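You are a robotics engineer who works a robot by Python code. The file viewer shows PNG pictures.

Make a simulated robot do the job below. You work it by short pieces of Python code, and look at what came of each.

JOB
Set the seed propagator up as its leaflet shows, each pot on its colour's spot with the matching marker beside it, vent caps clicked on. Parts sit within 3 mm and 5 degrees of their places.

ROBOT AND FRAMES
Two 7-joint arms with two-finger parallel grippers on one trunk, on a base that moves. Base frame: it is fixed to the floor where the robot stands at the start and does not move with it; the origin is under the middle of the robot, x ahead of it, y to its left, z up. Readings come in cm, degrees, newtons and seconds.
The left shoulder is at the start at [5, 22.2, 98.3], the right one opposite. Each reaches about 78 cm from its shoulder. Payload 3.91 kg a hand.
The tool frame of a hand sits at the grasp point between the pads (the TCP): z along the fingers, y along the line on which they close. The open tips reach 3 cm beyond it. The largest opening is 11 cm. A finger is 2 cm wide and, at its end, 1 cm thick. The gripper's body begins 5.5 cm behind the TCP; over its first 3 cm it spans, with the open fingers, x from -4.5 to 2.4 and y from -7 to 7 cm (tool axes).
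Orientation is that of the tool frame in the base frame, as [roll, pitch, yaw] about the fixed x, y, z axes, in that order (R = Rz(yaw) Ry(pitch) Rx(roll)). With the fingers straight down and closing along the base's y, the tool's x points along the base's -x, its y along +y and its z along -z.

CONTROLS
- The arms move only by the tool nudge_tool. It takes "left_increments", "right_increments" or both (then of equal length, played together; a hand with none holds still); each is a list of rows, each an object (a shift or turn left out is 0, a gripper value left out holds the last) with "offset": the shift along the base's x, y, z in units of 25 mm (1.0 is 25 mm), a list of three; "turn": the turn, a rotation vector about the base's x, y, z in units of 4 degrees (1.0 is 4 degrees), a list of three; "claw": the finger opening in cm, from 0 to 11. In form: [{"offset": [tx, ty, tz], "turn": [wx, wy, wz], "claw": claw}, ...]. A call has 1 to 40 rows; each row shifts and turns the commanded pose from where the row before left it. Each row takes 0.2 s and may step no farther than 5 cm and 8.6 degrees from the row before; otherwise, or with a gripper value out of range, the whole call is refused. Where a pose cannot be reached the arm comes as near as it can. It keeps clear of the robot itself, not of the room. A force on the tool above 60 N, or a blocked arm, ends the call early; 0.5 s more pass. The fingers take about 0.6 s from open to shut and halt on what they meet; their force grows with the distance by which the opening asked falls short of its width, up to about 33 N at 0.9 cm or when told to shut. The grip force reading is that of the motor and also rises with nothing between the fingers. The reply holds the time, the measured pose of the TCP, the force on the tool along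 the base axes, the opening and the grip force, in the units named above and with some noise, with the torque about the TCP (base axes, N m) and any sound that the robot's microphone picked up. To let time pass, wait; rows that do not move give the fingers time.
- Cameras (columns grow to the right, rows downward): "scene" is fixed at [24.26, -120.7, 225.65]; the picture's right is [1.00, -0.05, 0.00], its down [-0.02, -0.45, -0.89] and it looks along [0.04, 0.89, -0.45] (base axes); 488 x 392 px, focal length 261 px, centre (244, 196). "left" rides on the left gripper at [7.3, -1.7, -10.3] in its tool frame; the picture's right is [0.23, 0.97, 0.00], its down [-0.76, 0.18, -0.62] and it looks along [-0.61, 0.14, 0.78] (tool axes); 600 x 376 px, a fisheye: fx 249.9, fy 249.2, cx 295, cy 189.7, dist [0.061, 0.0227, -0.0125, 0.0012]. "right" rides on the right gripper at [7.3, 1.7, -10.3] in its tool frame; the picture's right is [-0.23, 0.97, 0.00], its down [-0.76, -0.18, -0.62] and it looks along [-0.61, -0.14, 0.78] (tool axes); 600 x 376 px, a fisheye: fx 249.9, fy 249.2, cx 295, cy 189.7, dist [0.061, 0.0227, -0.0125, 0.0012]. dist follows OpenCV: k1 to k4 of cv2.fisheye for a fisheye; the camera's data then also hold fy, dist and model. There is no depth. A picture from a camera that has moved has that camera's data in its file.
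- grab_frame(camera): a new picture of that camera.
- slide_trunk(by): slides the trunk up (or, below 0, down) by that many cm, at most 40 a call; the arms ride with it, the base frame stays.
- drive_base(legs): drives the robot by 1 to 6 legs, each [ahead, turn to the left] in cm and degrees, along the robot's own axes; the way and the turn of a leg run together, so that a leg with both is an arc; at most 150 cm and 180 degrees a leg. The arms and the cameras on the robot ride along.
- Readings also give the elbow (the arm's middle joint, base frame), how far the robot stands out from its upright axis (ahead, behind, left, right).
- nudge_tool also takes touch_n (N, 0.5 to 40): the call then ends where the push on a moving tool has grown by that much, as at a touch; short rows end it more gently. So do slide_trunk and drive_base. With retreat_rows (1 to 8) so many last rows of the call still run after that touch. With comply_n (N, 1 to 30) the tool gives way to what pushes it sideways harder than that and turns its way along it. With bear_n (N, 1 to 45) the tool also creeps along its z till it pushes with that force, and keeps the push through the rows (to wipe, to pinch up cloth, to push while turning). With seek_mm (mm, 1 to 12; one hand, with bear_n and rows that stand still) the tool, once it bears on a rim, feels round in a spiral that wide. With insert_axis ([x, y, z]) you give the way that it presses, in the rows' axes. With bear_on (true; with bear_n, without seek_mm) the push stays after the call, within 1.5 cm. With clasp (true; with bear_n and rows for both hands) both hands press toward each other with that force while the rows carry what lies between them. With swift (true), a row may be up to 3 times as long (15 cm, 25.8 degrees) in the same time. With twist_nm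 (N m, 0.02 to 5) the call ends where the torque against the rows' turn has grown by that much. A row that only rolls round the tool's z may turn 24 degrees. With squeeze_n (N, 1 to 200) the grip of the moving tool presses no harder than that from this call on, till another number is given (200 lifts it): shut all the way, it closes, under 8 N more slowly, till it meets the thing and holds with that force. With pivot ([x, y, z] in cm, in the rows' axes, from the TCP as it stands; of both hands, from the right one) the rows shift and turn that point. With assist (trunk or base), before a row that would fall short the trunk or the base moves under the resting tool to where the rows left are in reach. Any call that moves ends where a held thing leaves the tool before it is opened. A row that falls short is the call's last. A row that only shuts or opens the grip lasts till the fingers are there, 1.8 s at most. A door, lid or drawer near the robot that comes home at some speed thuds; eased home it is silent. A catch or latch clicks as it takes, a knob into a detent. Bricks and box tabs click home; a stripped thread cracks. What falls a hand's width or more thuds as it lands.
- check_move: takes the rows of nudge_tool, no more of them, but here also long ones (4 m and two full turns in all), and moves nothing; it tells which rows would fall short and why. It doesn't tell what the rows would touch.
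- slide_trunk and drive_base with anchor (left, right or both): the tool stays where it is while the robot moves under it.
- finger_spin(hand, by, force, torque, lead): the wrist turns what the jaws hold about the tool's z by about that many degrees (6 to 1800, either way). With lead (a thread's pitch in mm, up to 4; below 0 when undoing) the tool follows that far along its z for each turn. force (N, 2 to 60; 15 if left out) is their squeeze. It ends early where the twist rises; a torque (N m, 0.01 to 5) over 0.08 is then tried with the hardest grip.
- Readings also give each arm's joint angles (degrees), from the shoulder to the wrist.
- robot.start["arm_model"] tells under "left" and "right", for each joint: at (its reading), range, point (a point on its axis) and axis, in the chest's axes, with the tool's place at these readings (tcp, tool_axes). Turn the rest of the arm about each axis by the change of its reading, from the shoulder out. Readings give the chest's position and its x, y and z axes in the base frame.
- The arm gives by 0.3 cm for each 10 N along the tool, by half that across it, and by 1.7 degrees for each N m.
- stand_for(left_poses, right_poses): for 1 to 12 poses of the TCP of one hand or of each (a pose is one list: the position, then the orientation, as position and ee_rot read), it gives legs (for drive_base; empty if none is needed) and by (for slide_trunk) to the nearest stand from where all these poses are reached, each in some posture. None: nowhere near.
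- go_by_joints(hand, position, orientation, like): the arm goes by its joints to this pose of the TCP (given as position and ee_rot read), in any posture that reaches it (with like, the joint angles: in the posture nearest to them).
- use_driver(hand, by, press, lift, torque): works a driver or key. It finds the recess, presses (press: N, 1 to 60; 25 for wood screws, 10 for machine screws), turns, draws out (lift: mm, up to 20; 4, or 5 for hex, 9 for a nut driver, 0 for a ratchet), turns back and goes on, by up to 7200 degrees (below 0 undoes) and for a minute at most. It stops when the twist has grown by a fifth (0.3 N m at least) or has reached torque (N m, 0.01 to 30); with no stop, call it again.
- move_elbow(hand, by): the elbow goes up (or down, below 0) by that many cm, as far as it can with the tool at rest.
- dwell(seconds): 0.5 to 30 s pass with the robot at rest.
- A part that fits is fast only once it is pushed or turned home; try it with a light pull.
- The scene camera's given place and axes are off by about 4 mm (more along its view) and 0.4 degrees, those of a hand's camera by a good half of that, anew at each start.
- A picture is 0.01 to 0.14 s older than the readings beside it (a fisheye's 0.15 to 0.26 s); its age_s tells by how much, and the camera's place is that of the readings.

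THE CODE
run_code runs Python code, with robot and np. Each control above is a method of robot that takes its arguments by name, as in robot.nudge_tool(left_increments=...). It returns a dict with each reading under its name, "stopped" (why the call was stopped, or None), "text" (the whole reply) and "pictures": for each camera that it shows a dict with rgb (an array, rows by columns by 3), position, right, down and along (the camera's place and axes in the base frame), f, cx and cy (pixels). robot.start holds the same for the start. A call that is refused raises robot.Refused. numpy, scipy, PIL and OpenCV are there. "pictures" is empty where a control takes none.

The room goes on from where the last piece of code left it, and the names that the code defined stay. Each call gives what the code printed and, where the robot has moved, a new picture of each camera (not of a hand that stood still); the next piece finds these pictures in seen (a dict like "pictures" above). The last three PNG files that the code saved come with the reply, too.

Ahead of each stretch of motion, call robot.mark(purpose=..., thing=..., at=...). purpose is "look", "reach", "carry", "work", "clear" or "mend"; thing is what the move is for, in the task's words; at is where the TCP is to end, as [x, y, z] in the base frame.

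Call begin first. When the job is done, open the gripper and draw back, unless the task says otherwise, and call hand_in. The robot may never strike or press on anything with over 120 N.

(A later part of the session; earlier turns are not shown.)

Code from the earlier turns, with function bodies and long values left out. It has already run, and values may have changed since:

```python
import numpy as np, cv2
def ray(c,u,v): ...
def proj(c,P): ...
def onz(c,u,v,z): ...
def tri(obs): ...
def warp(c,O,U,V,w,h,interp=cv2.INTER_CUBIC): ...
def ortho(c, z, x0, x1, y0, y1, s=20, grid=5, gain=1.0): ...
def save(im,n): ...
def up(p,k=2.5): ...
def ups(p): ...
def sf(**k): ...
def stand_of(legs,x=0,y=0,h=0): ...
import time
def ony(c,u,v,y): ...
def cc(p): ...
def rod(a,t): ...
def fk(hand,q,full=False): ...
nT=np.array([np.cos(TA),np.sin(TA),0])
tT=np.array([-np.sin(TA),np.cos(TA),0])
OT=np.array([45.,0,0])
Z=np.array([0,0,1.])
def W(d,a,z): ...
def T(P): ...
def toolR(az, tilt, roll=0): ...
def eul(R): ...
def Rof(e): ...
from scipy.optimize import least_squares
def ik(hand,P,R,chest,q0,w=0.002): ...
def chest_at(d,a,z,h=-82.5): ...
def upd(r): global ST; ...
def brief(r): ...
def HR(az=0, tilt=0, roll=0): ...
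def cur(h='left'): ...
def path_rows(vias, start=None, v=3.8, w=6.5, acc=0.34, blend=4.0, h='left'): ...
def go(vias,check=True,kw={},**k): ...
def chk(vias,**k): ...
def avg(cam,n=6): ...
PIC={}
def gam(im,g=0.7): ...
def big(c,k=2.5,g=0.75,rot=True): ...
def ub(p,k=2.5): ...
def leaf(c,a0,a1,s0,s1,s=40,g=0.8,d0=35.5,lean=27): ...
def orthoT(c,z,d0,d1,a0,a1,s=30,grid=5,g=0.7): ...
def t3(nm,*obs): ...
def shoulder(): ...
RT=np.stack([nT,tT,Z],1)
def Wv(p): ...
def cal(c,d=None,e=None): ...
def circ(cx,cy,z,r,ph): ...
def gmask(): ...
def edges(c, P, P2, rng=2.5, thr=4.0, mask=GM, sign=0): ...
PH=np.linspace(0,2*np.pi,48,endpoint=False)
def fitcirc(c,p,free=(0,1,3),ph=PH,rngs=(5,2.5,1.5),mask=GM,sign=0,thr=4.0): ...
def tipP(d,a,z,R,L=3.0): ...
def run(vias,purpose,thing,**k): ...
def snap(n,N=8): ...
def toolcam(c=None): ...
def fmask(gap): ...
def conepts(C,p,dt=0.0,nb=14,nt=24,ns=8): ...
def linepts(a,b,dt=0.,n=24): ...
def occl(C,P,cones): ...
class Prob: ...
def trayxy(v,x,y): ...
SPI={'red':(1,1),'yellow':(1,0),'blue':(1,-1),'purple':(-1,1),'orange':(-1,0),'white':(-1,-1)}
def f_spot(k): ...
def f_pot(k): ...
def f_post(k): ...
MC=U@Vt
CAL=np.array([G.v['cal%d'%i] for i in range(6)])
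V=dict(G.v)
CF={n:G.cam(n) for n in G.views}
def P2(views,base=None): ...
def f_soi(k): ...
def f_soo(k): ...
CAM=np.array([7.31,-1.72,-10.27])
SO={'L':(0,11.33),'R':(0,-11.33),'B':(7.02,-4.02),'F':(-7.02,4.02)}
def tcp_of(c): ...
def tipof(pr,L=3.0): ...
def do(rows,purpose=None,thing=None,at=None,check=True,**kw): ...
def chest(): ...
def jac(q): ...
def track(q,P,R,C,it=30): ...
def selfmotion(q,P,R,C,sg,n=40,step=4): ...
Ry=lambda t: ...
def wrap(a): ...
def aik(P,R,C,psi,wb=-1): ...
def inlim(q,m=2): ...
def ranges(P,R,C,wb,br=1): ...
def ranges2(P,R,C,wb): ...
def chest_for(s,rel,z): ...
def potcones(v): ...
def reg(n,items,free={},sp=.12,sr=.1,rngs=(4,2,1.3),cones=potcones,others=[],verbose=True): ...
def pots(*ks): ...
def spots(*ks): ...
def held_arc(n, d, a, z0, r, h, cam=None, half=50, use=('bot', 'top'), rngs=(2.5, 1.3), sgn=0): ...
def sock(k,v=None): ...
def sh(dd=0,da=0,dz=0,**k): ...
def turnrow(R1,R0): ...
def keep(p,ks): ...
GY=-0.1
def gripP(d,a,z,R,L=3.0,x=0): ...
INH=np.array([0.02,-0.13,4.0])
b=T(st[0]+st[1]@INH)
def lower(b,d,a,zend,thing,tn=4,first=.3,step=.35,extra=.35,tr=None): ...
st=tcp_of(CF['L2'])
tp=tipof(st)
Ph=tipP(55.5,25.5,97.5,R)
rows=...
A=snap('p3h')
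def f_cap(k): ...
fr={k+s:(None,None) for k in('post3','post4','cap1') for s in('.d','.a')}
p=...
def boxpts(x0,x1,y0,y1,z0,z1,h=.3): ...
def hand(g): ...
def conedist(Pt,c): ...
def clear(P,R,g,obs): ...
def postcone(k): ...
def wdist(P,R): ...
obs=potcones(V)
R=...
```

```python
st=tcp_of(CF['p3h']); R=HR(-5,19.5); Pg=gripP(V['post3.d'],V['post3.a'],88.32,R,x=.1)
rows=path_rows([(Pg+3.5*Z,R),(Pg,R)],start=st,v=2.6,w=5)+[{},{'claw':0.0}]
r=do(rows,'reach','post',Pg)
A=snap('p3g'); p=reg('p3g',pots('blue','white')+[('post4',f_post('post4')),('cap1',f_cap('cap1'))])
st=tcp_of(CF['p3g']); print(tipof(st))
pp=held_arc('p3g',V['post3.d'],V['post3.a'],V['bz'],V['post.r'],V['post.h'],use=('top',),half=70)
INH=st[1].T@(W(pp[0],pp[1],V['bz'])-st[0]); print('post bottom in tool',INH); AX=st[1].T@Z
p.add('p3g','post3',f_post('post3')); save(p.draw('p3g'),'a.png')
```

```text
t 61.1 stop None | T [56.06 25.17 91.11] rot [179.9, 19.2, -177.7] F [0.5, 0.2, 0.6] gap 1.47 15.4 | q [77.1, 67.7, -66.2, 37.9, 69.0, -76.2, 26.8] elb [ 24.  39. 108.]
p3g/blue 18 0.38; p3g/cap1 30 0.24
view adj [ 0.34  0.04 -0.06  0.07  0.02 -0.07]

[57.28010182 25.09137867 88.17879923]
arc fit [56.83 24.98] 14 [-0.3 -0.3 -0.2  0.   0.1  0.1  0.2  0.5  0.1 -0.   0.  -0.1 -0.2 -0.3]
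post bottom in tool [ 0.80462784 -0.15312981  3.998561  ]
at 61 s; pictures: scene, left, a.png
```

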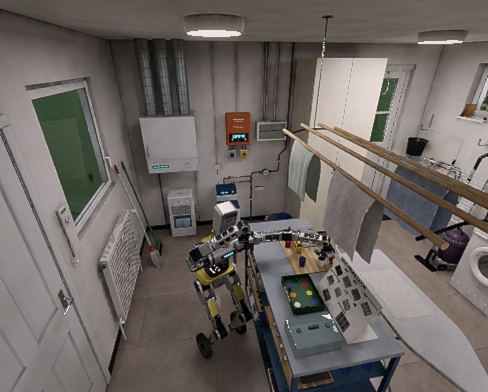

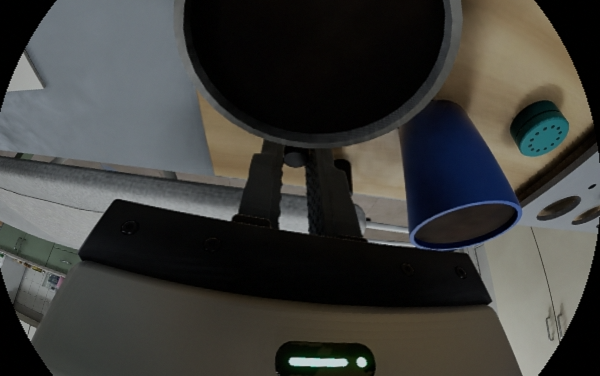

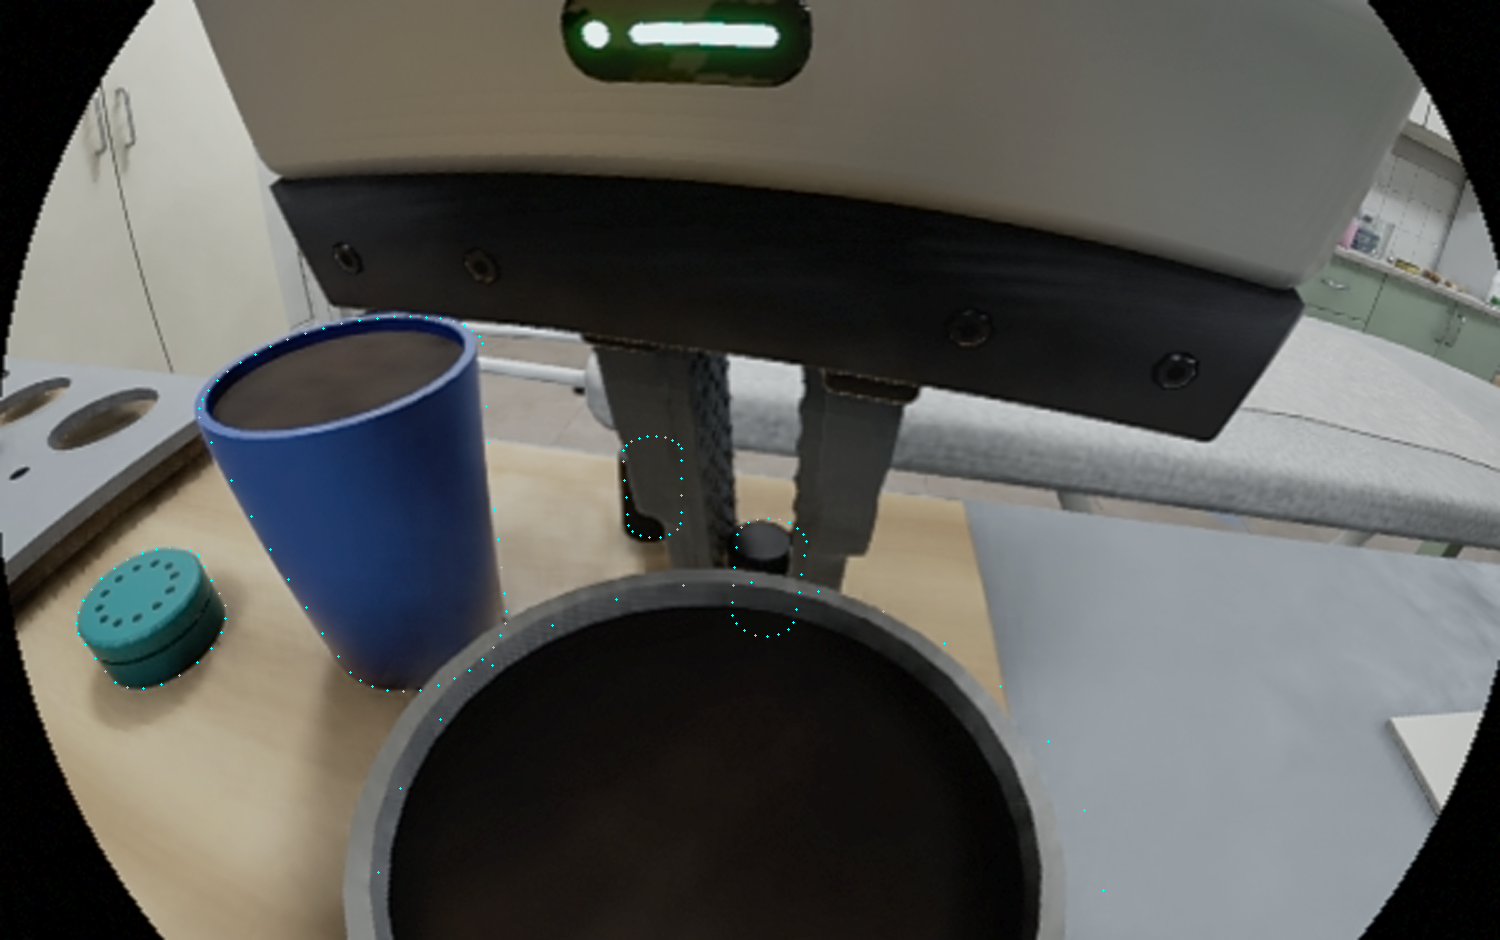

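```python
class Rec(dict):
    def __getitem__(s,k): s.used.add(k); return dict.__getitem__(s,k)
def fsolve_(s,rngs=(4,2,1.3),verbose=True,sigpx=.25,minN=6,its=4):
    names=[n for n in s.v if s.sig[n]!=0]; ix={n:i for i,n in enumerate(names)}; N=len(names)
    for n in s.views:
        if '_f' not in PIC[n]: PIC[n]['_f']=PIC[n]['rgb'].astype(np.float32)
    for rg in rngs:
        cams={n:s.cam(n) for n in s.views}; D=[]; cn=s.cones(s.v)
        for view,name,fn,sign,thr in s.items:
            c=cams[view]; c['_f']=PIC[view]['_f']; rv=Rec(s.v); rv.used=set(); P=fn(rv,c['position'],0.)
            e,nn,ok=edges(c,P,fn(s.v,c['position'],.01),rg,mask=s.views[view][1] if not name.startswith('!') else None,sign=sign,thr=thr)
            if not name.startswith('!'): ok&=~occl(c['position'],P,[q for k,q in cn.items() if k.split(':')[0]!=name.split(':')[0] and (not hasattr(s,'absent') or not s.absent(view,k))])
            if ok.sum()>=minN: D.append((view,name,fn,e[ok],nn[ok],ok,[u for u in rv.used if u in ix]))
        for it in range(its):
            cams={n:s.cam(n) for n in s.views}; dc={}
            for n in s.views:
                ks=[k for k in [f'{n}.{i}' for i in range(6)]+['cal%d'%i for i in range(6)]+([s.views[n][0]+x for x in('.d','.a','.t')] if s.views[n][0] else []) if k in ix]
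                dc[n]=[]
                for k in ks:
                    v=dict(s.v); v[k]+=1e-3; dc[n].append((k,s.cam(n,v)))
            H=np.zeros((N,N));g=np.zeros(N);RS=[]
            for view,name,fn,e,nn,ok,us in D:
                c=cams[view];P=fn(s.v,c['position'],0.)[ok];q=proj(c,P);r=((q-e)*nn).sum(1);RS.append(r);J=[];I=[]
                for k,c2 in dc[view]:
                    P2=fn(s.v,c2['position'],0.)[ok] if name.startswith('!') else P
                    J.append(((proj(c2,P2)-q)*nn).sum(1)/1e-3);I.append(ix[k])
                for k in us:
                    v=dict(s.v);v[k]+=1e-3;J.append(((proj(c,fn(v,c['position'],0.)[ok])-q)*nn).sum(1)/1e-3);I.append(ix[k])
                if not I: continue
                sc=max(sigpx,rg/6); w=.36/sigpx**2/(1+(r/sc)**2); J=np.array(J).T
                H[np.ix_(I,I)]+=J.T@(J*w[:,None]); g[I]+=J.T@(w*r)
            for n in names:
                sg=s.sig[n] or 30.; H[ix[n],ix[n]]+=1/sg**2; g[ix[n]]+=(s.v[n]-s.v0[n])/sg**2
            dx=-np.linalg.solve(H,g)
            for n in names: s.v[n]+=dx[ix[n]]
    s.sd=dict(zip(names,np.sqrt(np.diag(np.linalg.inv(H))))); s.D=D
    if verbose: print('; '.join(f'{d[0]}/{d[1]} {len(o)} {np.median(np.abs(o)):.2f}' for d,o in zip(D,RS)))
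Prob.solve=fsolve_
V.update({'yellow0.d':37.24,'yellow0.a':35.18,'bd.d0':26.2,'bd.a0':18.9,'bd.t':0,'bd.W':37,'so.h':.77,'so.ro':1.25})
def bxy(v,x,y):
    t=np.radians(v['bd.t']); return [v['bd.d0']+x*np.cos(t)-y*np.sin(t), v['bd.a0']+x*np.sin(t)+y*np.cos(t), v['bz']]
f_bside=lambda v,C,dt: linepts(bxy(v,1,0),bxy(v,36,0),dt)
f_bback=lambda v,C,dt: linepts(bxy(v,v['bd.W'],1),bxy(v,v['bd.W'],25),dt)
def f_so(k): return lambda v,C,dt: circ(*trayxy(v,*SO[k]),v['tr.z']+v['so.h'],v['so.ro'],PH[::2]+dt)
G=Prob()
for i in range(6): G.par('cal%d'%i,0,.2); G.v['cal%d'%i]=CAL[i]
VW=['leaf2','tray1','lid0','b0','p1h','b1','p1g','F1','F2','p2h','p2g','L1','L2','p3h','p3g']
for n in VW: G.view(n,sp=.08,sr=.08)
for k,x in V.items():
    if k.split('.')[0] not in PIC and not k.startswith('cal') and not k.startswith('s1'): G.par(k,x)
early=VW[:6]
G.cones=lambda v:{**potcones(v),'yellow0':(v['yellow0.d'],v['yellow0.a'],v['bz'],v['pot.r0'],v['bz']+v['pot.h'],v['pot.r1'])}
G.absent=lambda view,k:(k=='yellow' and view in early) or (k=='yellow0' and view not in early)
for v in VW:
    for k in SPI:
        if v in('leaf2','tray1','lid0','b0','F1','F2','L1','L2') or (v=='b1' and k=='red'): G.add(v,'spot_'+k,f_spot(k),thr=8)
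    for k in ['purple','red','orange','white','blue']+(['yellow0'] if v in early else ['yellow']):
        if v not in('lid0','L1','L2') and not(v=='p1g' and k=='yellow'): G.add(v,k,f_pot(k))
for v in('leaf2','tray1','b0','p1h','b1'): G.add(v,'post1',f_post('post1'))
G.add('p2h','post2',f_post('post2'))
for v in('leaf2','p3h'): G.add(v,'post3',f_post('post3'))
G.add('p3h','post4',f_post('post4'))
for v in('leaf2','p3h','p3g'): G.add(v,'cap1',f_cap('cap1'))
for v in('p1h','b1','p2h','p3h','p3g','b0'): G.add(v,'bside',f_bside)
for v in('p3h','p3g'): G.add(v,'bback',f_bback)
t0=time.time();G.solve((8,5,3,2,1.3));G.show();print(time.time()-t0)
for n in VW: print(n,np.round([G.v[f'{n}.{i}'] for i in range(6)],2))
save(G.draw('p3g'),'a.png');save(G.draw('p2g'),'b.png')
```

```text
leaf2/spot_red 24 0.11; leaf2/spot_yellow 24 0.06; leaf2/spot_blue 24 0.20; leaf2/purple 54 0.17; leaf2/red 13 0.27; leaf2/white 51 0.67; leaf2/blue 31 0.11; leaf2/yellow0 29 0.59; tray1/spot_red 24 0.06; tray1/spot_yellow 24 0.10; tray1/spot_purple 24 0.24; tray1/spot_orange 24 0.07; tray1/spot_white 24 0.11; tray1/red 54 0.15; tray1/orange 43 0.13; tray1/yellow0 15 0.21; lid0/spot_blue 12 0.17; b0/spot_red 24 0.12; b0/spot_yellow 24 0.08; b0/spot_blue 8 0.13; b0/spot_purple 13 0.14; b0/purple 53 0.41; b0/orange 24 0.07; b0/yellow0 25 0.36; p1h/purple 49 0.28; p1h/red 42 0.19; p1h/orange 46 0.12; p1h/white 13 0.11; p1h/yellow0 32 0.34; b1/spot_red 24 0.09; b1/purple 31 0.15; b1/red 52 0.23; b1/orange 44 0.15; b1/yellow0 33 0.16; p1g/purple 48 0.22; p1g/red 37 0.12; p1g/orange 39 0.12; F1/spot_purple 11 0.39; F1/spot_orange 19 0.10; F1/spot_white 24 0.13; F1/red 52 0.18; F1/orange 26 0.16; F1/yellow 13 0.39; F2/spot_purple 11 0.46; F2/spot_orange 18 0.05; F2/spot_white 24 0.12; F2/red 53 0.20; F2/orange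 17 0.28; F2/yellow 11 0.29; p2h/purple 40 0.11; p2h/white 47 0.17; p2h/blue 18 0.63; p2h/yellow 28 0.16; p2g/purple 33 0.07; p2g/yellow 17 0.10; L1/spot_red 10 0.11; L1/spot_purple 24 0.14; L2/spot_red 10 0.13; L2/spot_purple 24 0.19; p3h/white 14 0.19; p3h/blue 50 0.33; p3g/white 7 0.24; p3g/blue 30 0.28; leaf2/post1 26 0.14; tray1/post1 26 0.13; b0/post1 26 0.10; p1h/post1 26 0.08; b1/post1 26 0.07; p2h/post2 26 0.08; leaf2/post3 19 0.11; p3h/post3 26 0.07; p3h/post4 26 0.07; leaf2/cap1 21 0.08; p3h/cap1 29 0.08; p3g/cap1 30 0.09; b1/bside 10 0.29; p2h/bside 7 0.12; p3h/bside 6 0.07; p3h/bback 17 0.12
cal0=-0.04(0.04), cal1=0.07(0.08), cal2=0.33(0.09), cal3=0.13(0.05), cal4=0.06(0.05), cal5=0.12(0.04), tr.d=23.31(0.04), tr.a=0.40(0.04), tr.t=-1.31(0.06), tr.z=87.56(0.12), sp.x=5.60(0.01), sp.y=7.98(0.01), sp.r=1.89(0.00), bz=86.91(0.12), pot.r0=2.21(0.01), pot.r1=2.56(0.01), pot.h=6.85(0.01), post.r=0.78(0.00), post.h=2.39(0.02), post1.d=31.72(0.04), post1.a=40.93(0.04), purple.d=34.07(0.04), purple.a=27.03(0.03), yellow.d=37.60(0.04), yellow.a=42.51(0.04), red.d=30.81(0.04), red.a=50.81(0.05), orange.d=32.40(0.05), orange.a=64.30(0.07), white.d=48.13(0.05), white.a=24.55(0.04), blue.d=54.54(0.05), blue.a=33.10(0.04), post2.d=43.12(0.05), post2.a=38.45(0.04), post3.d=56.74(0.06), post3.a=24.92(0.04), post4.d=59.74(0.06), post4.a=28.48(0.04), cap1.d=51.71(0.05), cap1.a=40.00(0.05), cap.r=1.81(0.01), cap.h=1.49(0.02), yellow0.d=37.16(0.04), yellow0.a=35.30(0.04), bd.d0=32.74(1.71), bd.a0=18.46(0.14), bd.t=0.54(0.19), bd.W=30.45(1.68), so.h=0.77(30.00), so.ro=1.25(30.00)
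13.90462589263916
leaf2 [ 0.05  0.09 -0.06 -0.02 -0.01  0.01]
tray1 [ 0.09 -0.03 -0.   -0.1  -0.06 -0.01]
lid0 [-0.04  0.01 -0.02  0.    0.04  0.01]
b0 [ 0.01 -0.05  0.   -0.03  0.    0.06]
p1h [-0.04 -0.   -0.05  0.06  0.06 -0.09]
b1 [-0.05  0.07 -0.    0.03  0.04  0.1 ]
p1g [-0.01  0.   -0.02  0.05 -0.   -0.02]
F1 [-0.01 -0.06  0.04  0.02 -0.01 -0.03]
F2 [-0.1   0.04 -0.05  0.04  0.05 -0.03]
p2h [-0.08 -0.04  0.12 -0.06 -0.    0.03]
p2g [ 0.12 -0.01  0.13 -0.02 -0.01  0.02]
L1 [ 0.02 -0.03  0.04 -0.01 -0.01 -0.02]
L2 [ 0.01  0.02 -0.08  0.02 -0.01 -0.04]
p3h [-0.04 -0.03 -0.01 -0.    0.03  0.02]
p3g [ 0.11  0.01 -0.04  0.05 -0.02 -0.03]
at 61 s; pictures: a.png, b.png
```

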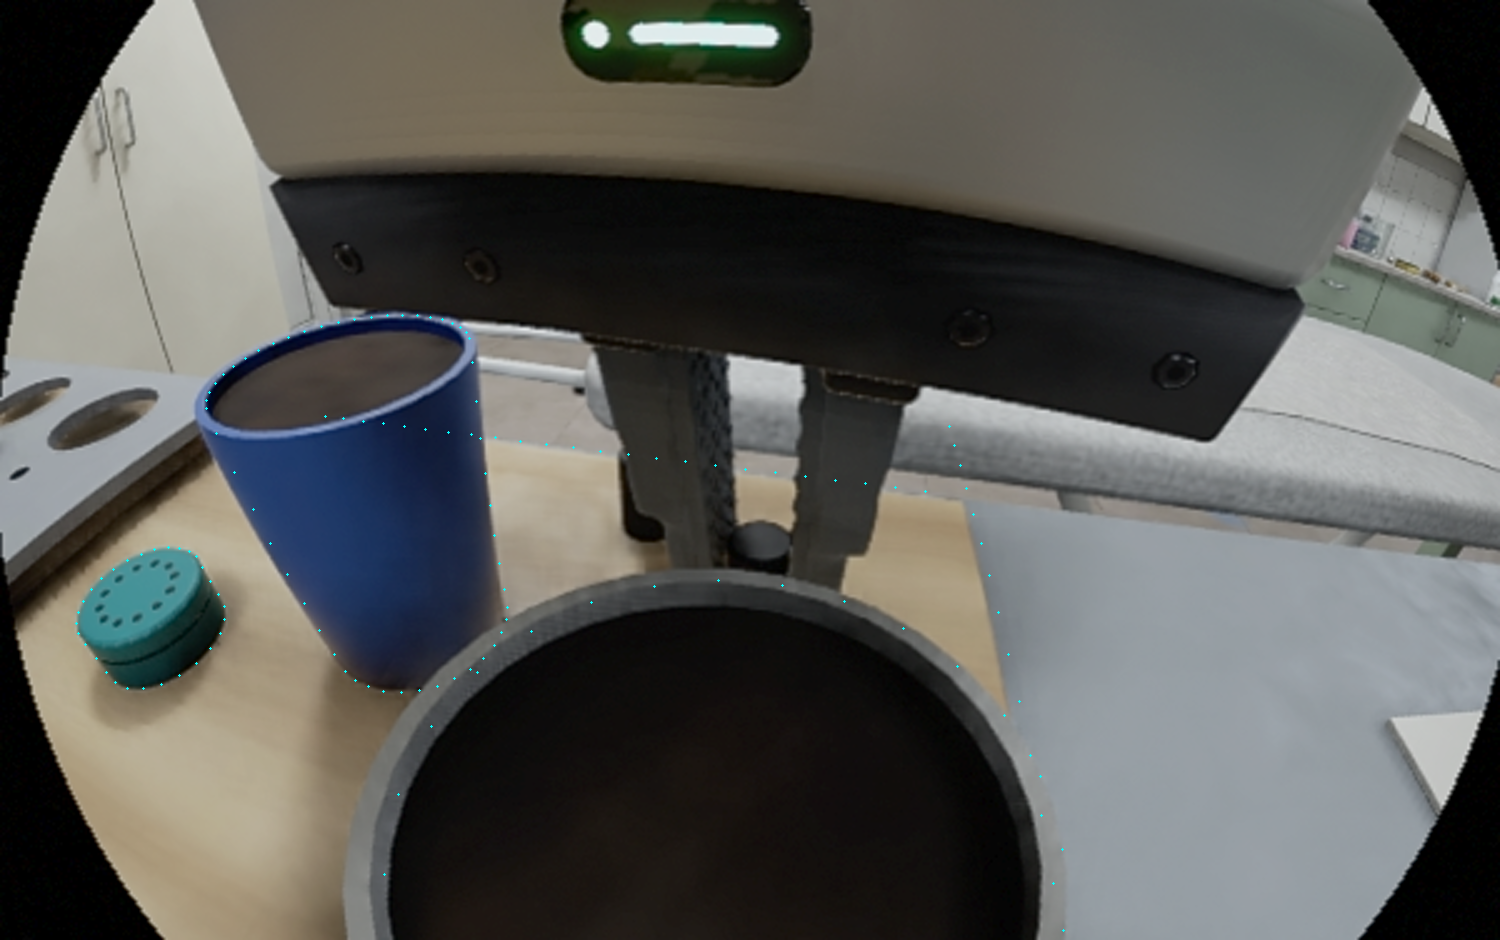

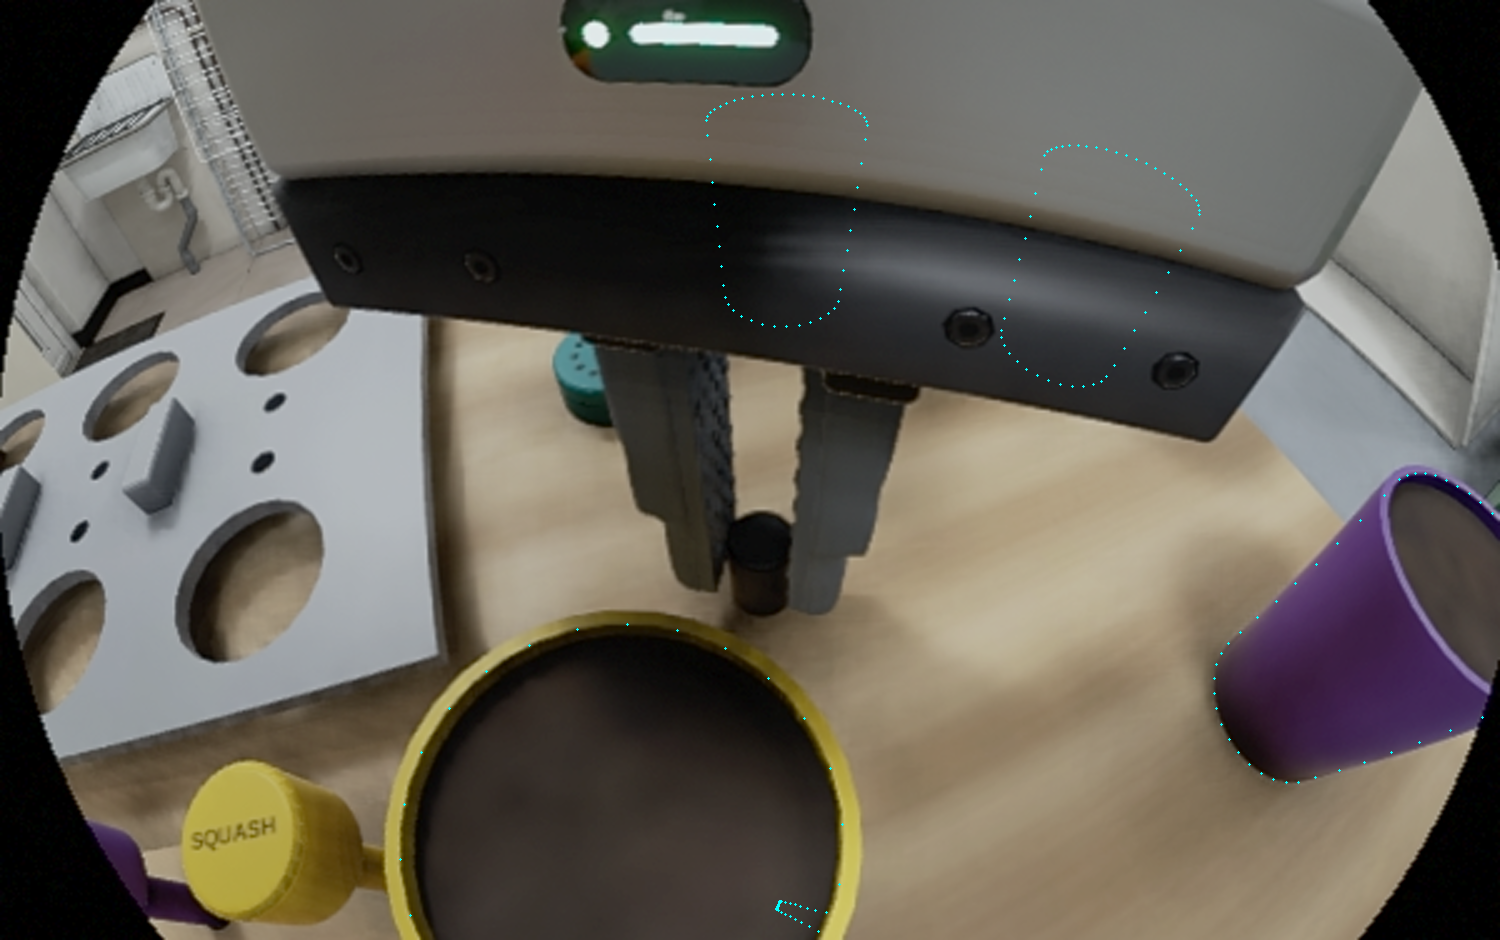

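```python
def f_rim(side):
    def f(v,C,dt):
        X,Y,z=v['tr.X'],v['tr.Y'],v['tr.z']+v['tr.h']
        a,b={'B':((X,-Y+.5),(X,Y-.5)),'F':((-X,-Y+.5),(-X,Y-.5)),'L':((-X+.5,Y),(X-.5,Y)),'R':((-X+.5,-Y),(X-.5,-Y))}[side]
        return linepts([*trayxy(v,*a),z],[*trayxy(v,*b),z],dt)
    return f
def rims(c,v=None):
    v=v or V; p=T(c['position']); x=p[0]-v['tr.d'];y=p[1]-v['tr.a']
    return [('rim'+s,f_rim(s)) for s,ok in(('B',x<8.5),('F',x>-8.5),('L',y<12.5),('R',y>-12.5)) if ok]
for k,x in {'tr.X':9.85,'tr.Y':13.75,'tr.h':4.1}.items(): G.par(k,x); V[k]=x
for v in('leaf2','tray1','lid0','b0','b1','F1','F2','L1','L2'):
    for nm,f in rims(PIC[v]): G.add(v,nm,f)
for k,x in {'pot.r1':2.75,'pot.r0':2.15,'pot.h':6.8}.items(): G.par(k,x,0)
G.par('bd.d0',26.2,0);G.par('bd.W',37);G.par('so.h',.77,0);G.par('so.ro',1.25,0)
G.solve((3,2,2),verbose=False)
for k in('pot.r1','pot.r0','pot.h'): G.sig[k]=None
G.solve((1.5,1.2,1.2));G.show()
for n in VW: print(n,np.round([G.v[f'{n}.{i}'] for i in range(6)],2))
save(G.draw('p3g'),'a.png');save(G.draw('L1'),'b.png');save(G.draw('tray1'),'c.png')
```

```text
leaf2/spot_red 24 0.06; leaf2/spot_yellow 24 0.05; leaf2/spot_blue 24 0.19; leaf2/purple 54 0.14; leaf2/red 13 0.11; leaf2/white 44 0.21; leaf2/blue 31 0.22; leaf2/yellow0 27 0.36; tray1/spot_red 24 0.06; tray1/spot_yellow 24 0.11; tray1/spot_purple 24 0.28; tray1/spot_orange 24 0.07; tray1/spot_white 24 0.12; tray1/red 53 0.17; tray1/orange 40 0.11; tray1/yellow0 15 0.16; lid0/spot_blue 12 0.16; b0/spot_red 24 0.13; b0/spot_yellow 24 0.11; b0/spot_blue 8 0.13; b0/spot_purple 13 0.21; b0/purple 54 0.11; b0/orange 23 0.13; b0/yellow0 27 0.16; p1h/purple 50 0.22; p1h/red 49 0.26; p1h/orange 48 0.20; p1h/white 14 0.11; p1h/yellow0 30 0.33; b1/spot_red 24 0.11; b1/purple 40 0.27; b1/red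 49 0.19; b1/orange 40 0.18; b1/white 6 0.21; b1/yellow0 32 0.24; p1g/purple 51 0.22; p1g/red 39 0.19; p1g/orange 41 0.12; F1/spot_purple 11 0.48; F1/spot_orange 19 0.04; F1/spot_white 24 0.12; F1/red 52 0.22; F1/orange 25 0.25; F1/yellow 15 0.16; F2/spot_purple 11 0.59; F2/spot_orange 18 0.04; F2/spot_white 24 0.11; F2/red 53 0.26; F2/orange 17 0.36; F2/yellow 13 0.21; p2h/purple 44 0.23; p2h/white 48 0.22; p2h/blue 17 0.24; p2h/yellow 13 0.33; p2g/purple 34 0.24; p2g/yellow 18 0.11; L1/spot_red 10 0.18; L1/spot_purple 24 0.22; L2/spot_red 10 0.12; L2/spot_purple 24 0.17; p3h/blue 50 0.32; p3g/white 8 0.23; p3g/blue 34 0.26; leaf2/post1 26 0.14; tray1/post1 26 0.13; b0/post1 26 0.08; p1h/post1 26 0.10; b1/post1 26 0.07; p2h/post2 26 0.08; leaf2/post3 19 0.14; p3h/post3 26 0.07; p3h/post4 26 0.09; leaf2/cap1 22 0.08; p3h/cap1 30 0.07; p3g/cap1 30 0.13; p1h/bside 10 0.12; b1/bside 14 0.10; p2h/bside 8 0.06; p3h/bside 8 0.14; p3h/bback 17 0.20; leaf2/rimB 24 0.22; leaf2/rimL 15 0.09; tray1/rimB 18 0.13; tray1/rimL 18 0.21; tray1/rimR 20 0.10; lid0/rimB 6 0.09; b0/rimB 17 0.07; b1/rimB 8 0.33; F1/rimL 9 0.35; F1/rimR 18 0.09; F2/rimL 7 0.07; F2/rimR 16 0.10; L1/rimB 6 0.16; L1/rimF 7 0.09
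cal0=0.04(0.04), cal1=0.03(0.08), cal2=0.34(0.09), cal3=0.16(0.04), cal4=0.04(0.05), cal5=0.02(0.04), tr.d=23.29(0.04), tr.a=0.46(0.04), tr.t=-1.25(0.06), tr.z=87.54(0.12), sp.x=5.60(0.01), sp.y=7.99(0.01), sp.r=1.89(0.00), bz=86.81(0.12), pot.r0=2.15(0.01), pot.r1=2.74(0.00), pot.h=6.80(0.01), post.r=0.78(0.00), post.h=2.41(0.02), post1.d=31.67(0.04), post1.a=41.04(0.04), purple.d=34.01(0.04), purple.a=27.16(0.03), yellow.d=37.46(0.04), yellow.a=42.53(0.04), red.d=30.71(0.04), red.a=50.85(0.05), orange.d=32.29(0.05), orange.a=64.36(0.07), white.d=48.08(0.05), white.a=24.63(0.04), blue.d=54.45(0.05), blue.a=33.21(0.04), post2.d=43.12(0.05), post2.a=38.54(0.04), post3.d=56.74(0.06), post3.a=25.06(0.04), post4.d=59.73(0.06), post4.a=28.62(0.04), cap1.d=51.69(0.05), cap1.a=40.15(0.05), cap.r=1.82(0.01), cap.h=1.49(0.02), yellow0.d=37.08(0.04), yellow0.a=35.39(0.04), bd.a0=18.90(0.04), bd.t=0.08(0.09), bd.W=36.92(0.07), tr.X=9.79(0.03), tr.Y=13.82(0.03), tr.h=4.07(0.03)
leaf2 [ 0.05  0.1   0.02 -0.03 -0.04  0.04]
tray1 [ 0.1  -0.02  0.03 -0.09 -0.07 -0.01]
lid0 [-0.04  0.   -0.02 -0.    0.04  0.01]
b0 [ 0.   -0.01  0.03 -0.01  0.    0.06]
p1h [-0.07  0.05 -0.02  0.02  0.08 -0.1 ]
b1 [-0.08  0.11  0.    0.04 -0.01  0.11]
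p1g [-0.01  0.02 -0.06  0.1   0.03  0.01]
F1 [ 0.03 -0.07  0.04  0.01 -0.01 -0.02]
F2 [-0.06  0.03 -0.04  0.02  0.05 -0.03]
p2h [-0.08 -0.01  0.15 -0.03  0.04 -0.03]
p2g [-0.   -0.08 -0.03 -0.07 -0.02  0.09]
L1 [-0.04 -0.05 -0.01 -0.03  0.   -0.03]
L2 [-0.06  0.03 -0.07  0.02  0.01 -0.06]
p3h [-0.05  0.05 -0.01  0.03  0.02 -0.02]
p3g [ 0.11  0.01 -0.01  0.05  0.02 -0.03]
at 61 s; pictures: a.png, b.png, c.png
```

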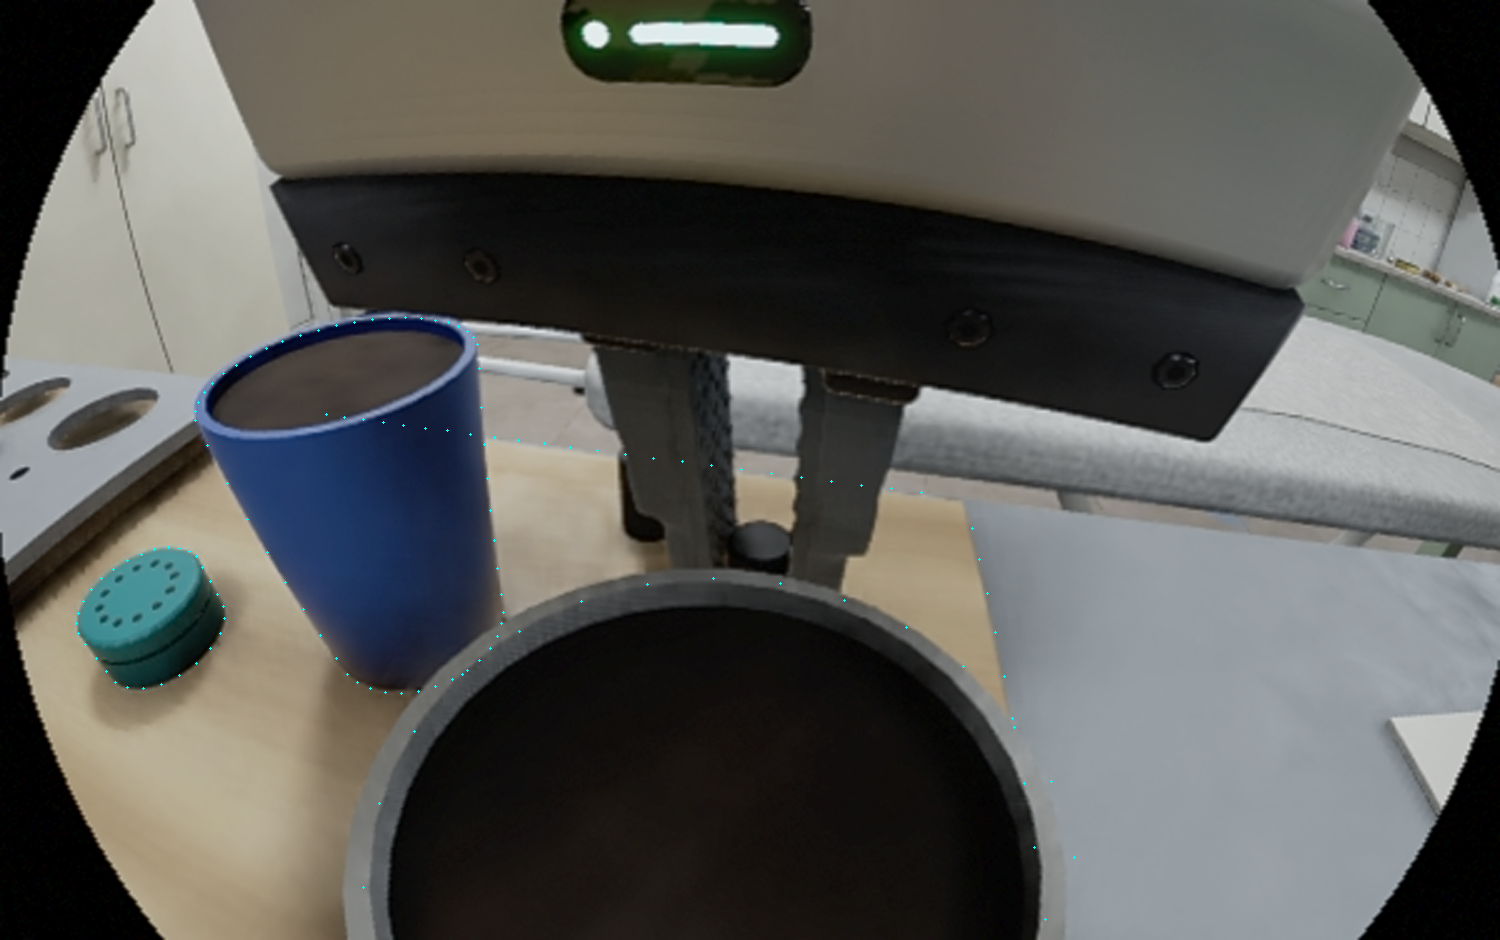

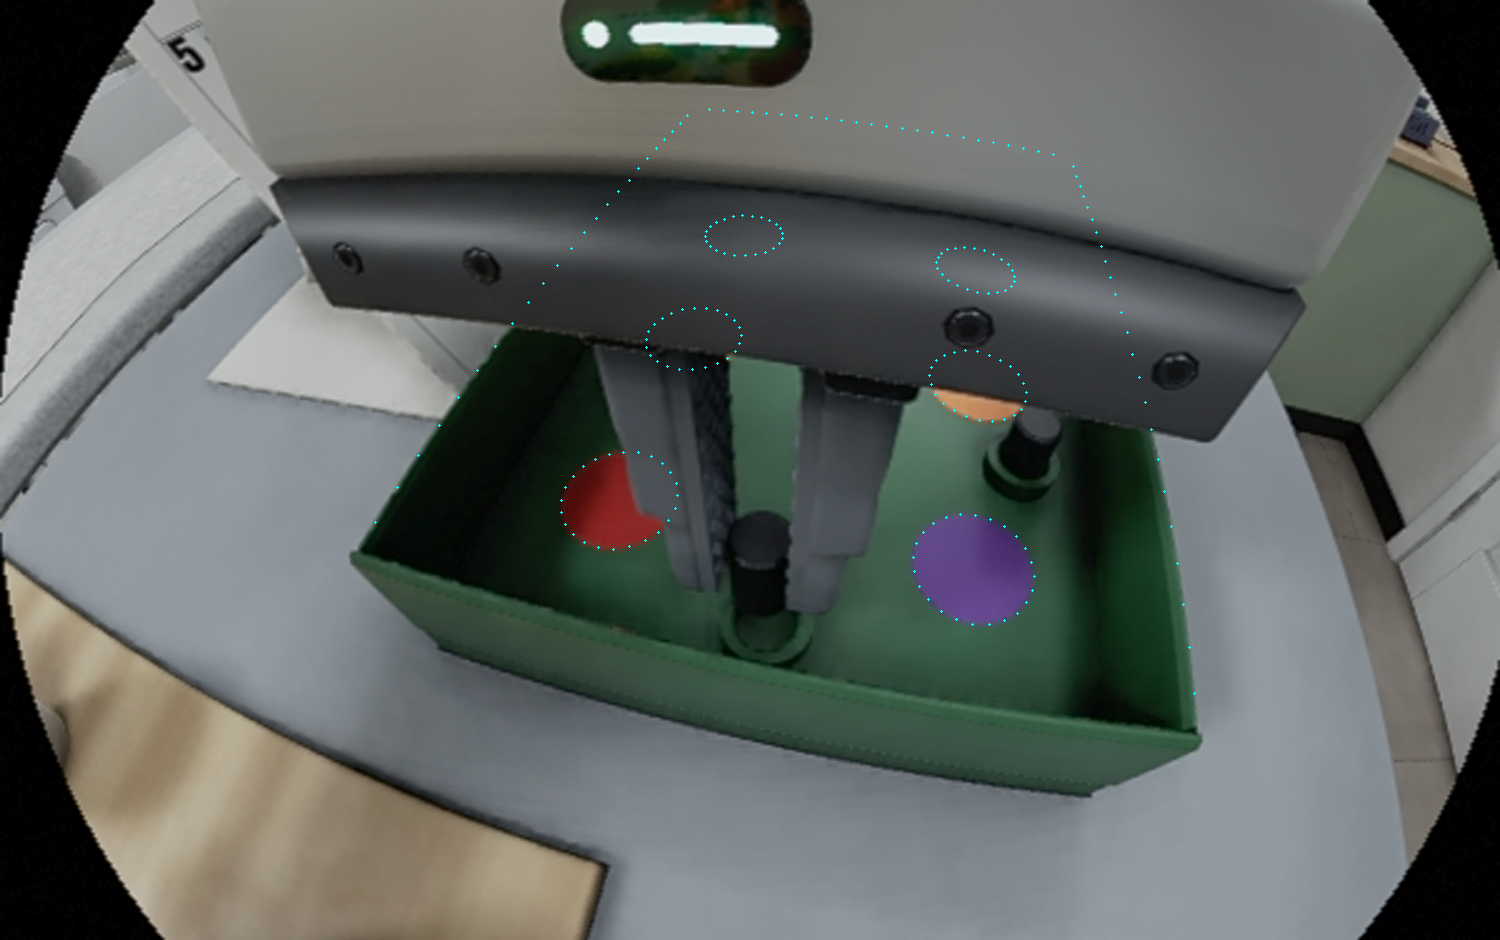

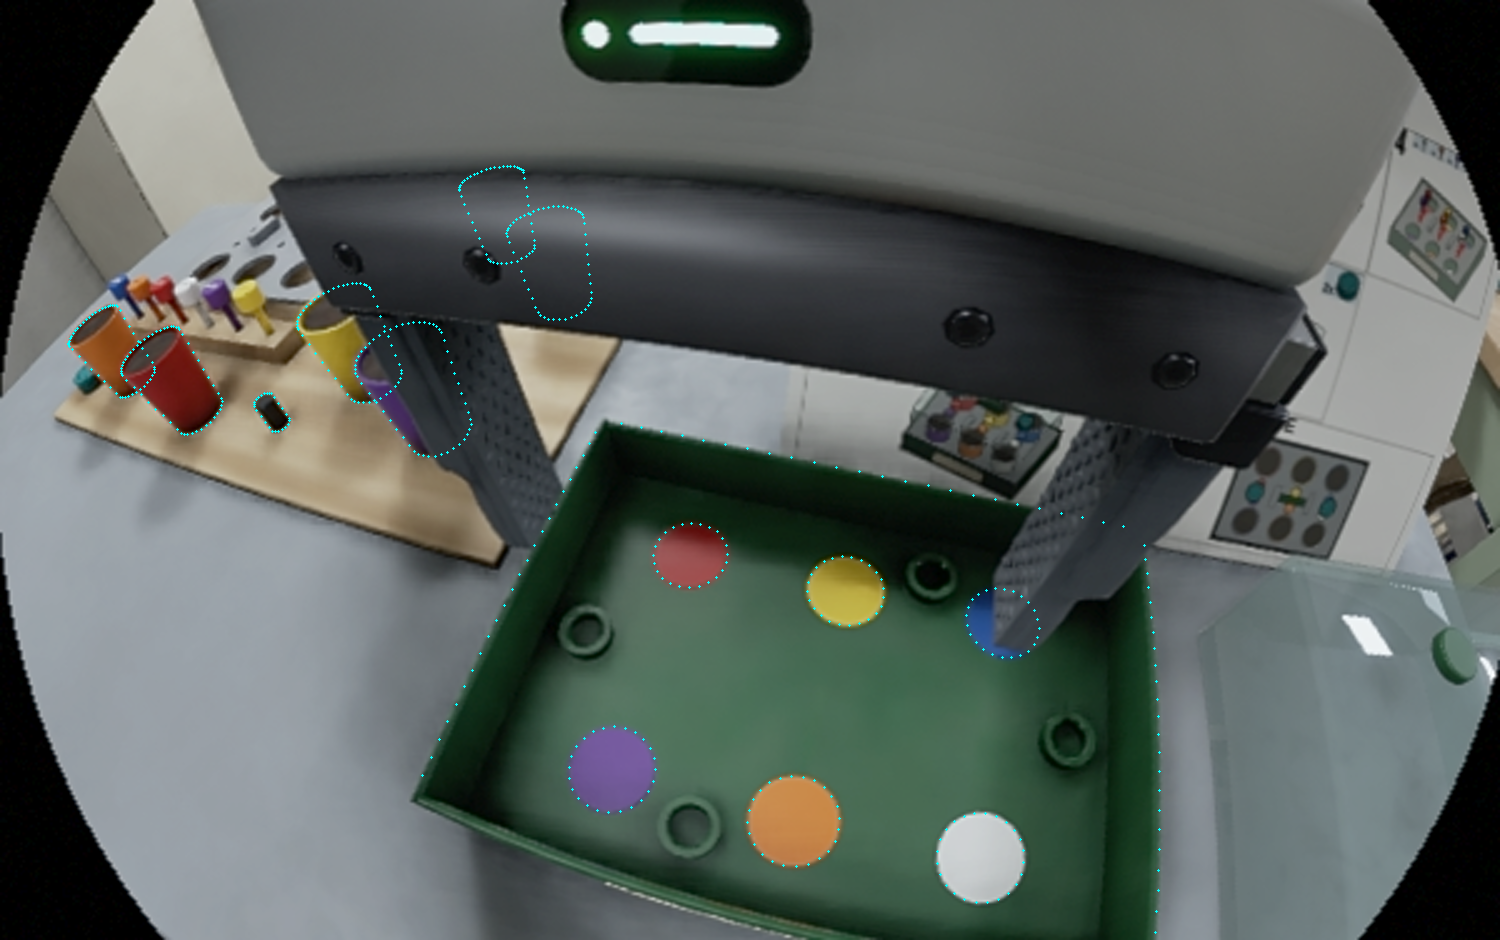

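```python
CAL=np.array([G.v['cal%d'%i] for i in range(6)]); V.update({k:x for k,x in G.v.items() if k.split('.')[0] not in PIC}); CF.update({n:G.cam(n) for n in G.views})
SO={'L':(0,11.3),'R':(0,-11.3),'B':(7.0,-4.0),'F':(-7.0,4.0)}; ZS=V['tr.z']+.8
for n,k,use in(('p1g','post1',('bot','top')),('p2g','post2',('bot','top')),('p3g','post3',('top',))):
    st=tcp_of(CF[n]); pp=held_arc(n,V[k+'.d'],V[k+'.a'],V['bz'],V['post.r'],V['post.h'],use=use,half=60)
    INH=st[1].T@(W(pp[0],pp[1],V['bz'])-st[0]); print(n,'post bottom in tool',np.round(INH,2),np.round(tipof(st),2))
# finger tip check
tc=cal(toolcam())
for sg,obs in((-1,[(11.0,(995,645)),(3.41,(829,613)),(1.47,(787,606))]),(1,[(11.0,(533,547)),(3.41,(680,582)),(1.47,(714,590))])):
    s=least_squares(lambda x:np.concatenate([proj(tc,np.array([x[0],x[1]+sg*g/2,x[2]]))-ub(p) for g,p in obs]),[1,0,3]); print(sg,np.round(s.x,2),np.round(s.fun,1))
AX=st[1].T@Z; print(AX)
```

```text
arc fit [31.67 40.87] 30 [-0.3 -0.1 -0.1 -0.  -0.1  0.  -0.  -0.2 -0.1 -0.  -0.1 -0.1 -0.  -0.2
 -0.4 -0.2 -0.1 -0.1  0.1  0.   0.  -0.3 -0.4 -0.3 -0.1 -0.2  0.  -0.1
 -0.3  0.1]
p1g post bottom in tool [-0.08  0.02  4.23] [31.59 40.85 88.04]
arc fit [42.93 38.55] 30 [-0.2  0.1 -0.4 -0.8 -0.6 -0.5 -0.6 -0.2 -0.1 -0.3 -0.2 -0.   0.   0.2
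 -0.1 -0.3 -0.4 -0.3 -0.1 -0.1  0.  -0.  -0.   0.  -0.3 -0.3 -0.4 -0.5
 -0.1  0.7]
p2g post bottom in tool [0.12 0.02 4.11] [43.02 38.48 87.92]
arc fit [56.67 25.13] 13 [-0.3 -0.1  0.   0.1  0.2 -0.1  0.4  0.4  0.  -0.1  0.  -0.1 -0.1]
p3g post bottom in tool [0.82 0.   4.21] [57.05 25.09 88.23]
-1 [ 1.07 -0.07  2.72] [-0.   0.4 -0.1 -0.5  0.2  0.1]
1 [0.93 0.13 2.99] [-0.3 -0.1  1.3  0.2 -1.  -0.1]
[-0.32719632  0.00196711 -0.94495434]
at 61 s; pictures: none, as the robot has not moved
```

```python
GY=0.
def Rz(a): return rod(Z,np.radians(a))
Rg=st[1]; tp=tipof(st); R=Rz(-86)@Rg; d,a=sock('R'); Ph=W(d,a,ZS+1.0)-R@INH
Rm=Rz(-40)@Rg
rows=path_rows([(tipP(tp[0]-.4,tp[1],98,Rg),Rg),(tipP(33,17,98.5,Rm),Rm),(tipP(d,a+.6,96,R),R),(Ph,R)],start=st,blend=3.5)
r=do(rows,'carry','post',Ph)
def trayitems(n,sp=None): return spots(*(sp or SPI))+rims(PIC[n])
A=snap('R1'); p=reg('R1',trayitems('R1')+[('soR',f_so('R'),dict(thr=3))],rngs=(3,2,1.3)); save(p.draw('R1'),'a.png')
st=tcp_of(CF['R1']); b=T(st[0]+st[1]@INH); print('post bottom',b,'target',sock('R'),st[1]@AX)
pp=held_arc('R1',b[0],b[1],b[2],V['post.r'],V['post.h'],use=('top',),half=70)
pp=held_arc('R1',b[0],b[1],b[2],V['post.r'],V['post.h'],use=('bot',),half=60)
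```

```text
t 65.7 stop None | T [ 23.1  -10.27  93.85] rot [-179.8, 19.4, 96.4] F [0.4, 0.5, -0.6] gap 1.47 15.2 | q [82.1, 38.8, -70.8, 67.7, 79.5, -81.3, -1.9] elb [ 21.  24. 107.]
R1/spot_blue 22 0.17; R1/spot_white 24 0.16; R1/rimB 11 0.35; R1/rimF 8 0.71; R1/rimR 15 0.63; R1/soR 16 0.09
view adj [-0.04 -0.05  0.12 -0.04 -0.04 -0.02]

post bottom [ 23.0296868  -10.97101375  89.56591199] target (np.float64(23.04434289460904), np.float64(-10.834340165501656)) [0.00272086 0.00624152 0.99997682]
arc fit [ 23.04 -10.96] 14 [-1.1  0.1 -1.  -0.3 -0.   0.1 -0.1  0.1  0.3  0.   0.   0.1 -0.2 -0.7]
arc fit [ 23.09 -10.99] 8 [ 0.9  0.  -0.  -0.2  0.   0.2 -0.2  1.6]
at 66 s; pictures: scene, left, a.png
```

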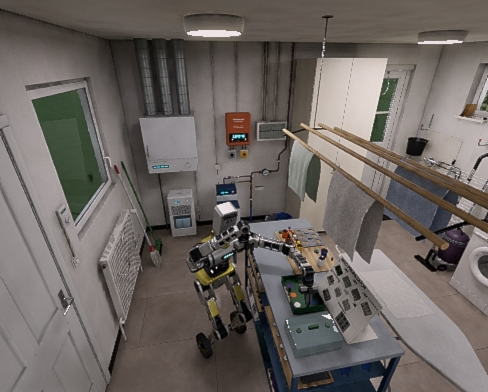

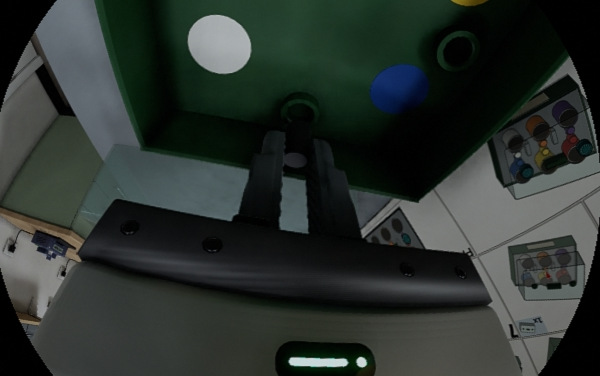

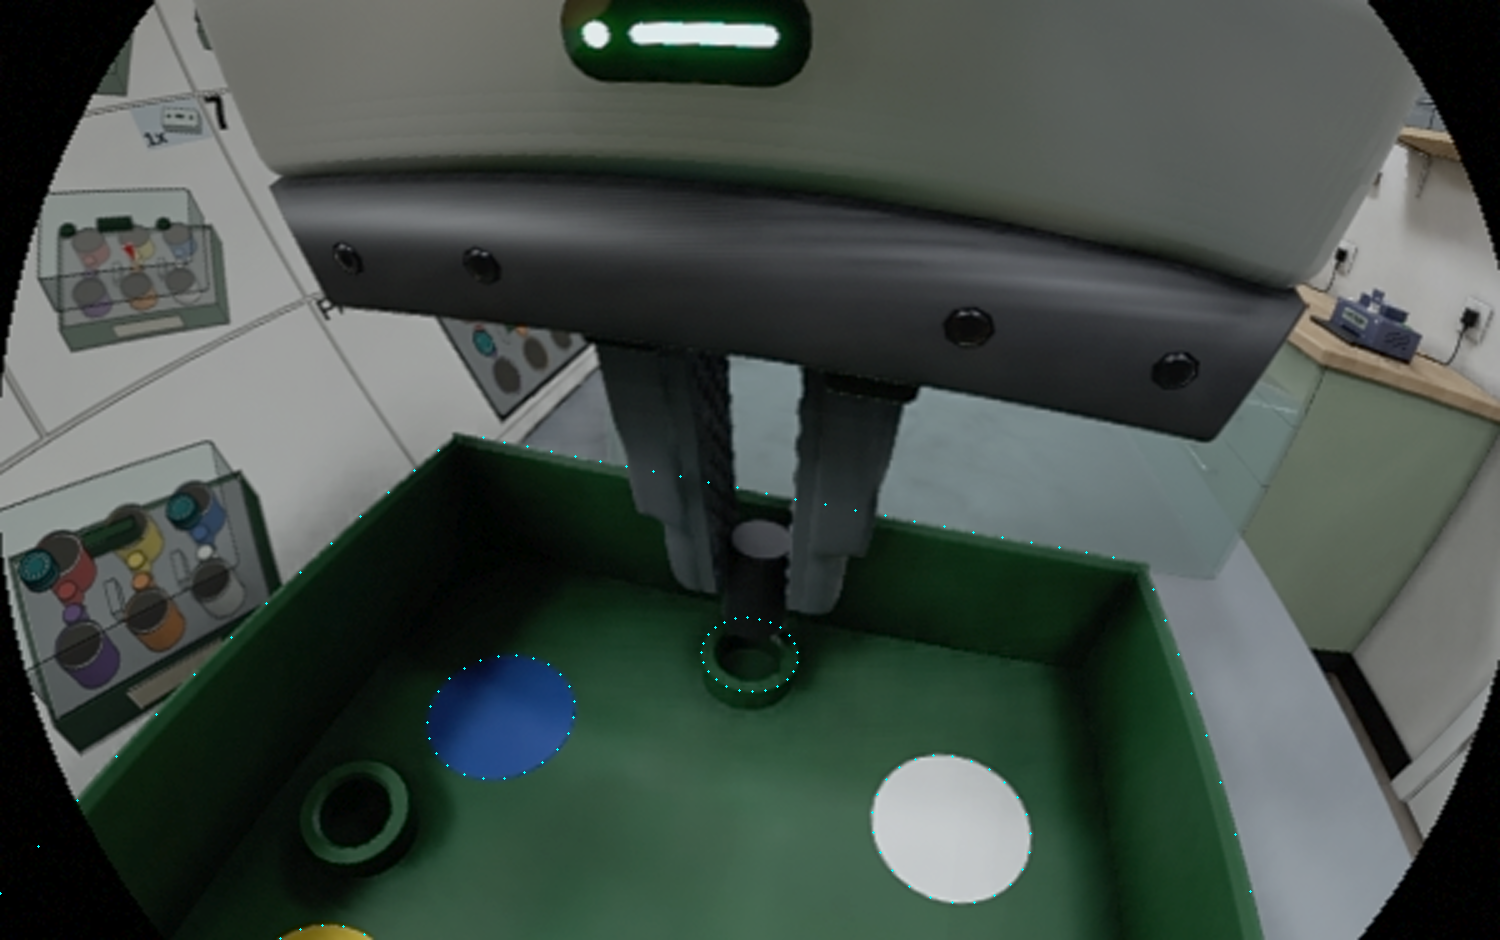

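```python
r=lower(b,*sock('R'),V['tr.z'],'post')
A=snap('R2'); p=reg('R2',trayitems('R2'),rngs=(3,2,1.3)); st=tcp_of(CF['R2']); print('post bottom',T(st[0]+st[1]@INH))
save(big(A,4,.55)[500:1300,850:1600],'a.png')
```

```text
t 67.8 stop stopped in row 7 (left hand): the force on the tool changed by as much as was asked; the commanded pose now lies on the row's line, as far along as the tool got | T [ 23.19 -10.04  91.88] rot [-179.7, 19.4, 96.5] F [0.2, 0.3, 0.5] gap 1.47 15.4 | q [79.9, 39.2, -70.8, 68.4, 78.6, -79.4, -1.7] elb [ 21.  25. 106.]
["stopped in row 7 (left hand): the force on the tool changed by as much as was asked; the commanded pose now lies on the row's line, as far along as the tool got"]
R2/spot_yellow 9 0.06; R2/spot_blue 22 0.15; R2/spot_white 24 0.12; R2/rimB 11 0.35; R2/rimF 9 0.76; R2/rimR 14 0.34
view adj [-0.11 -0.02  0.07 -0.01 -0.    0.01]

post bottom [ 22.98133951 -10.80219014  87.60194655]
at 68 s; pictures: scene, left, a.png
```

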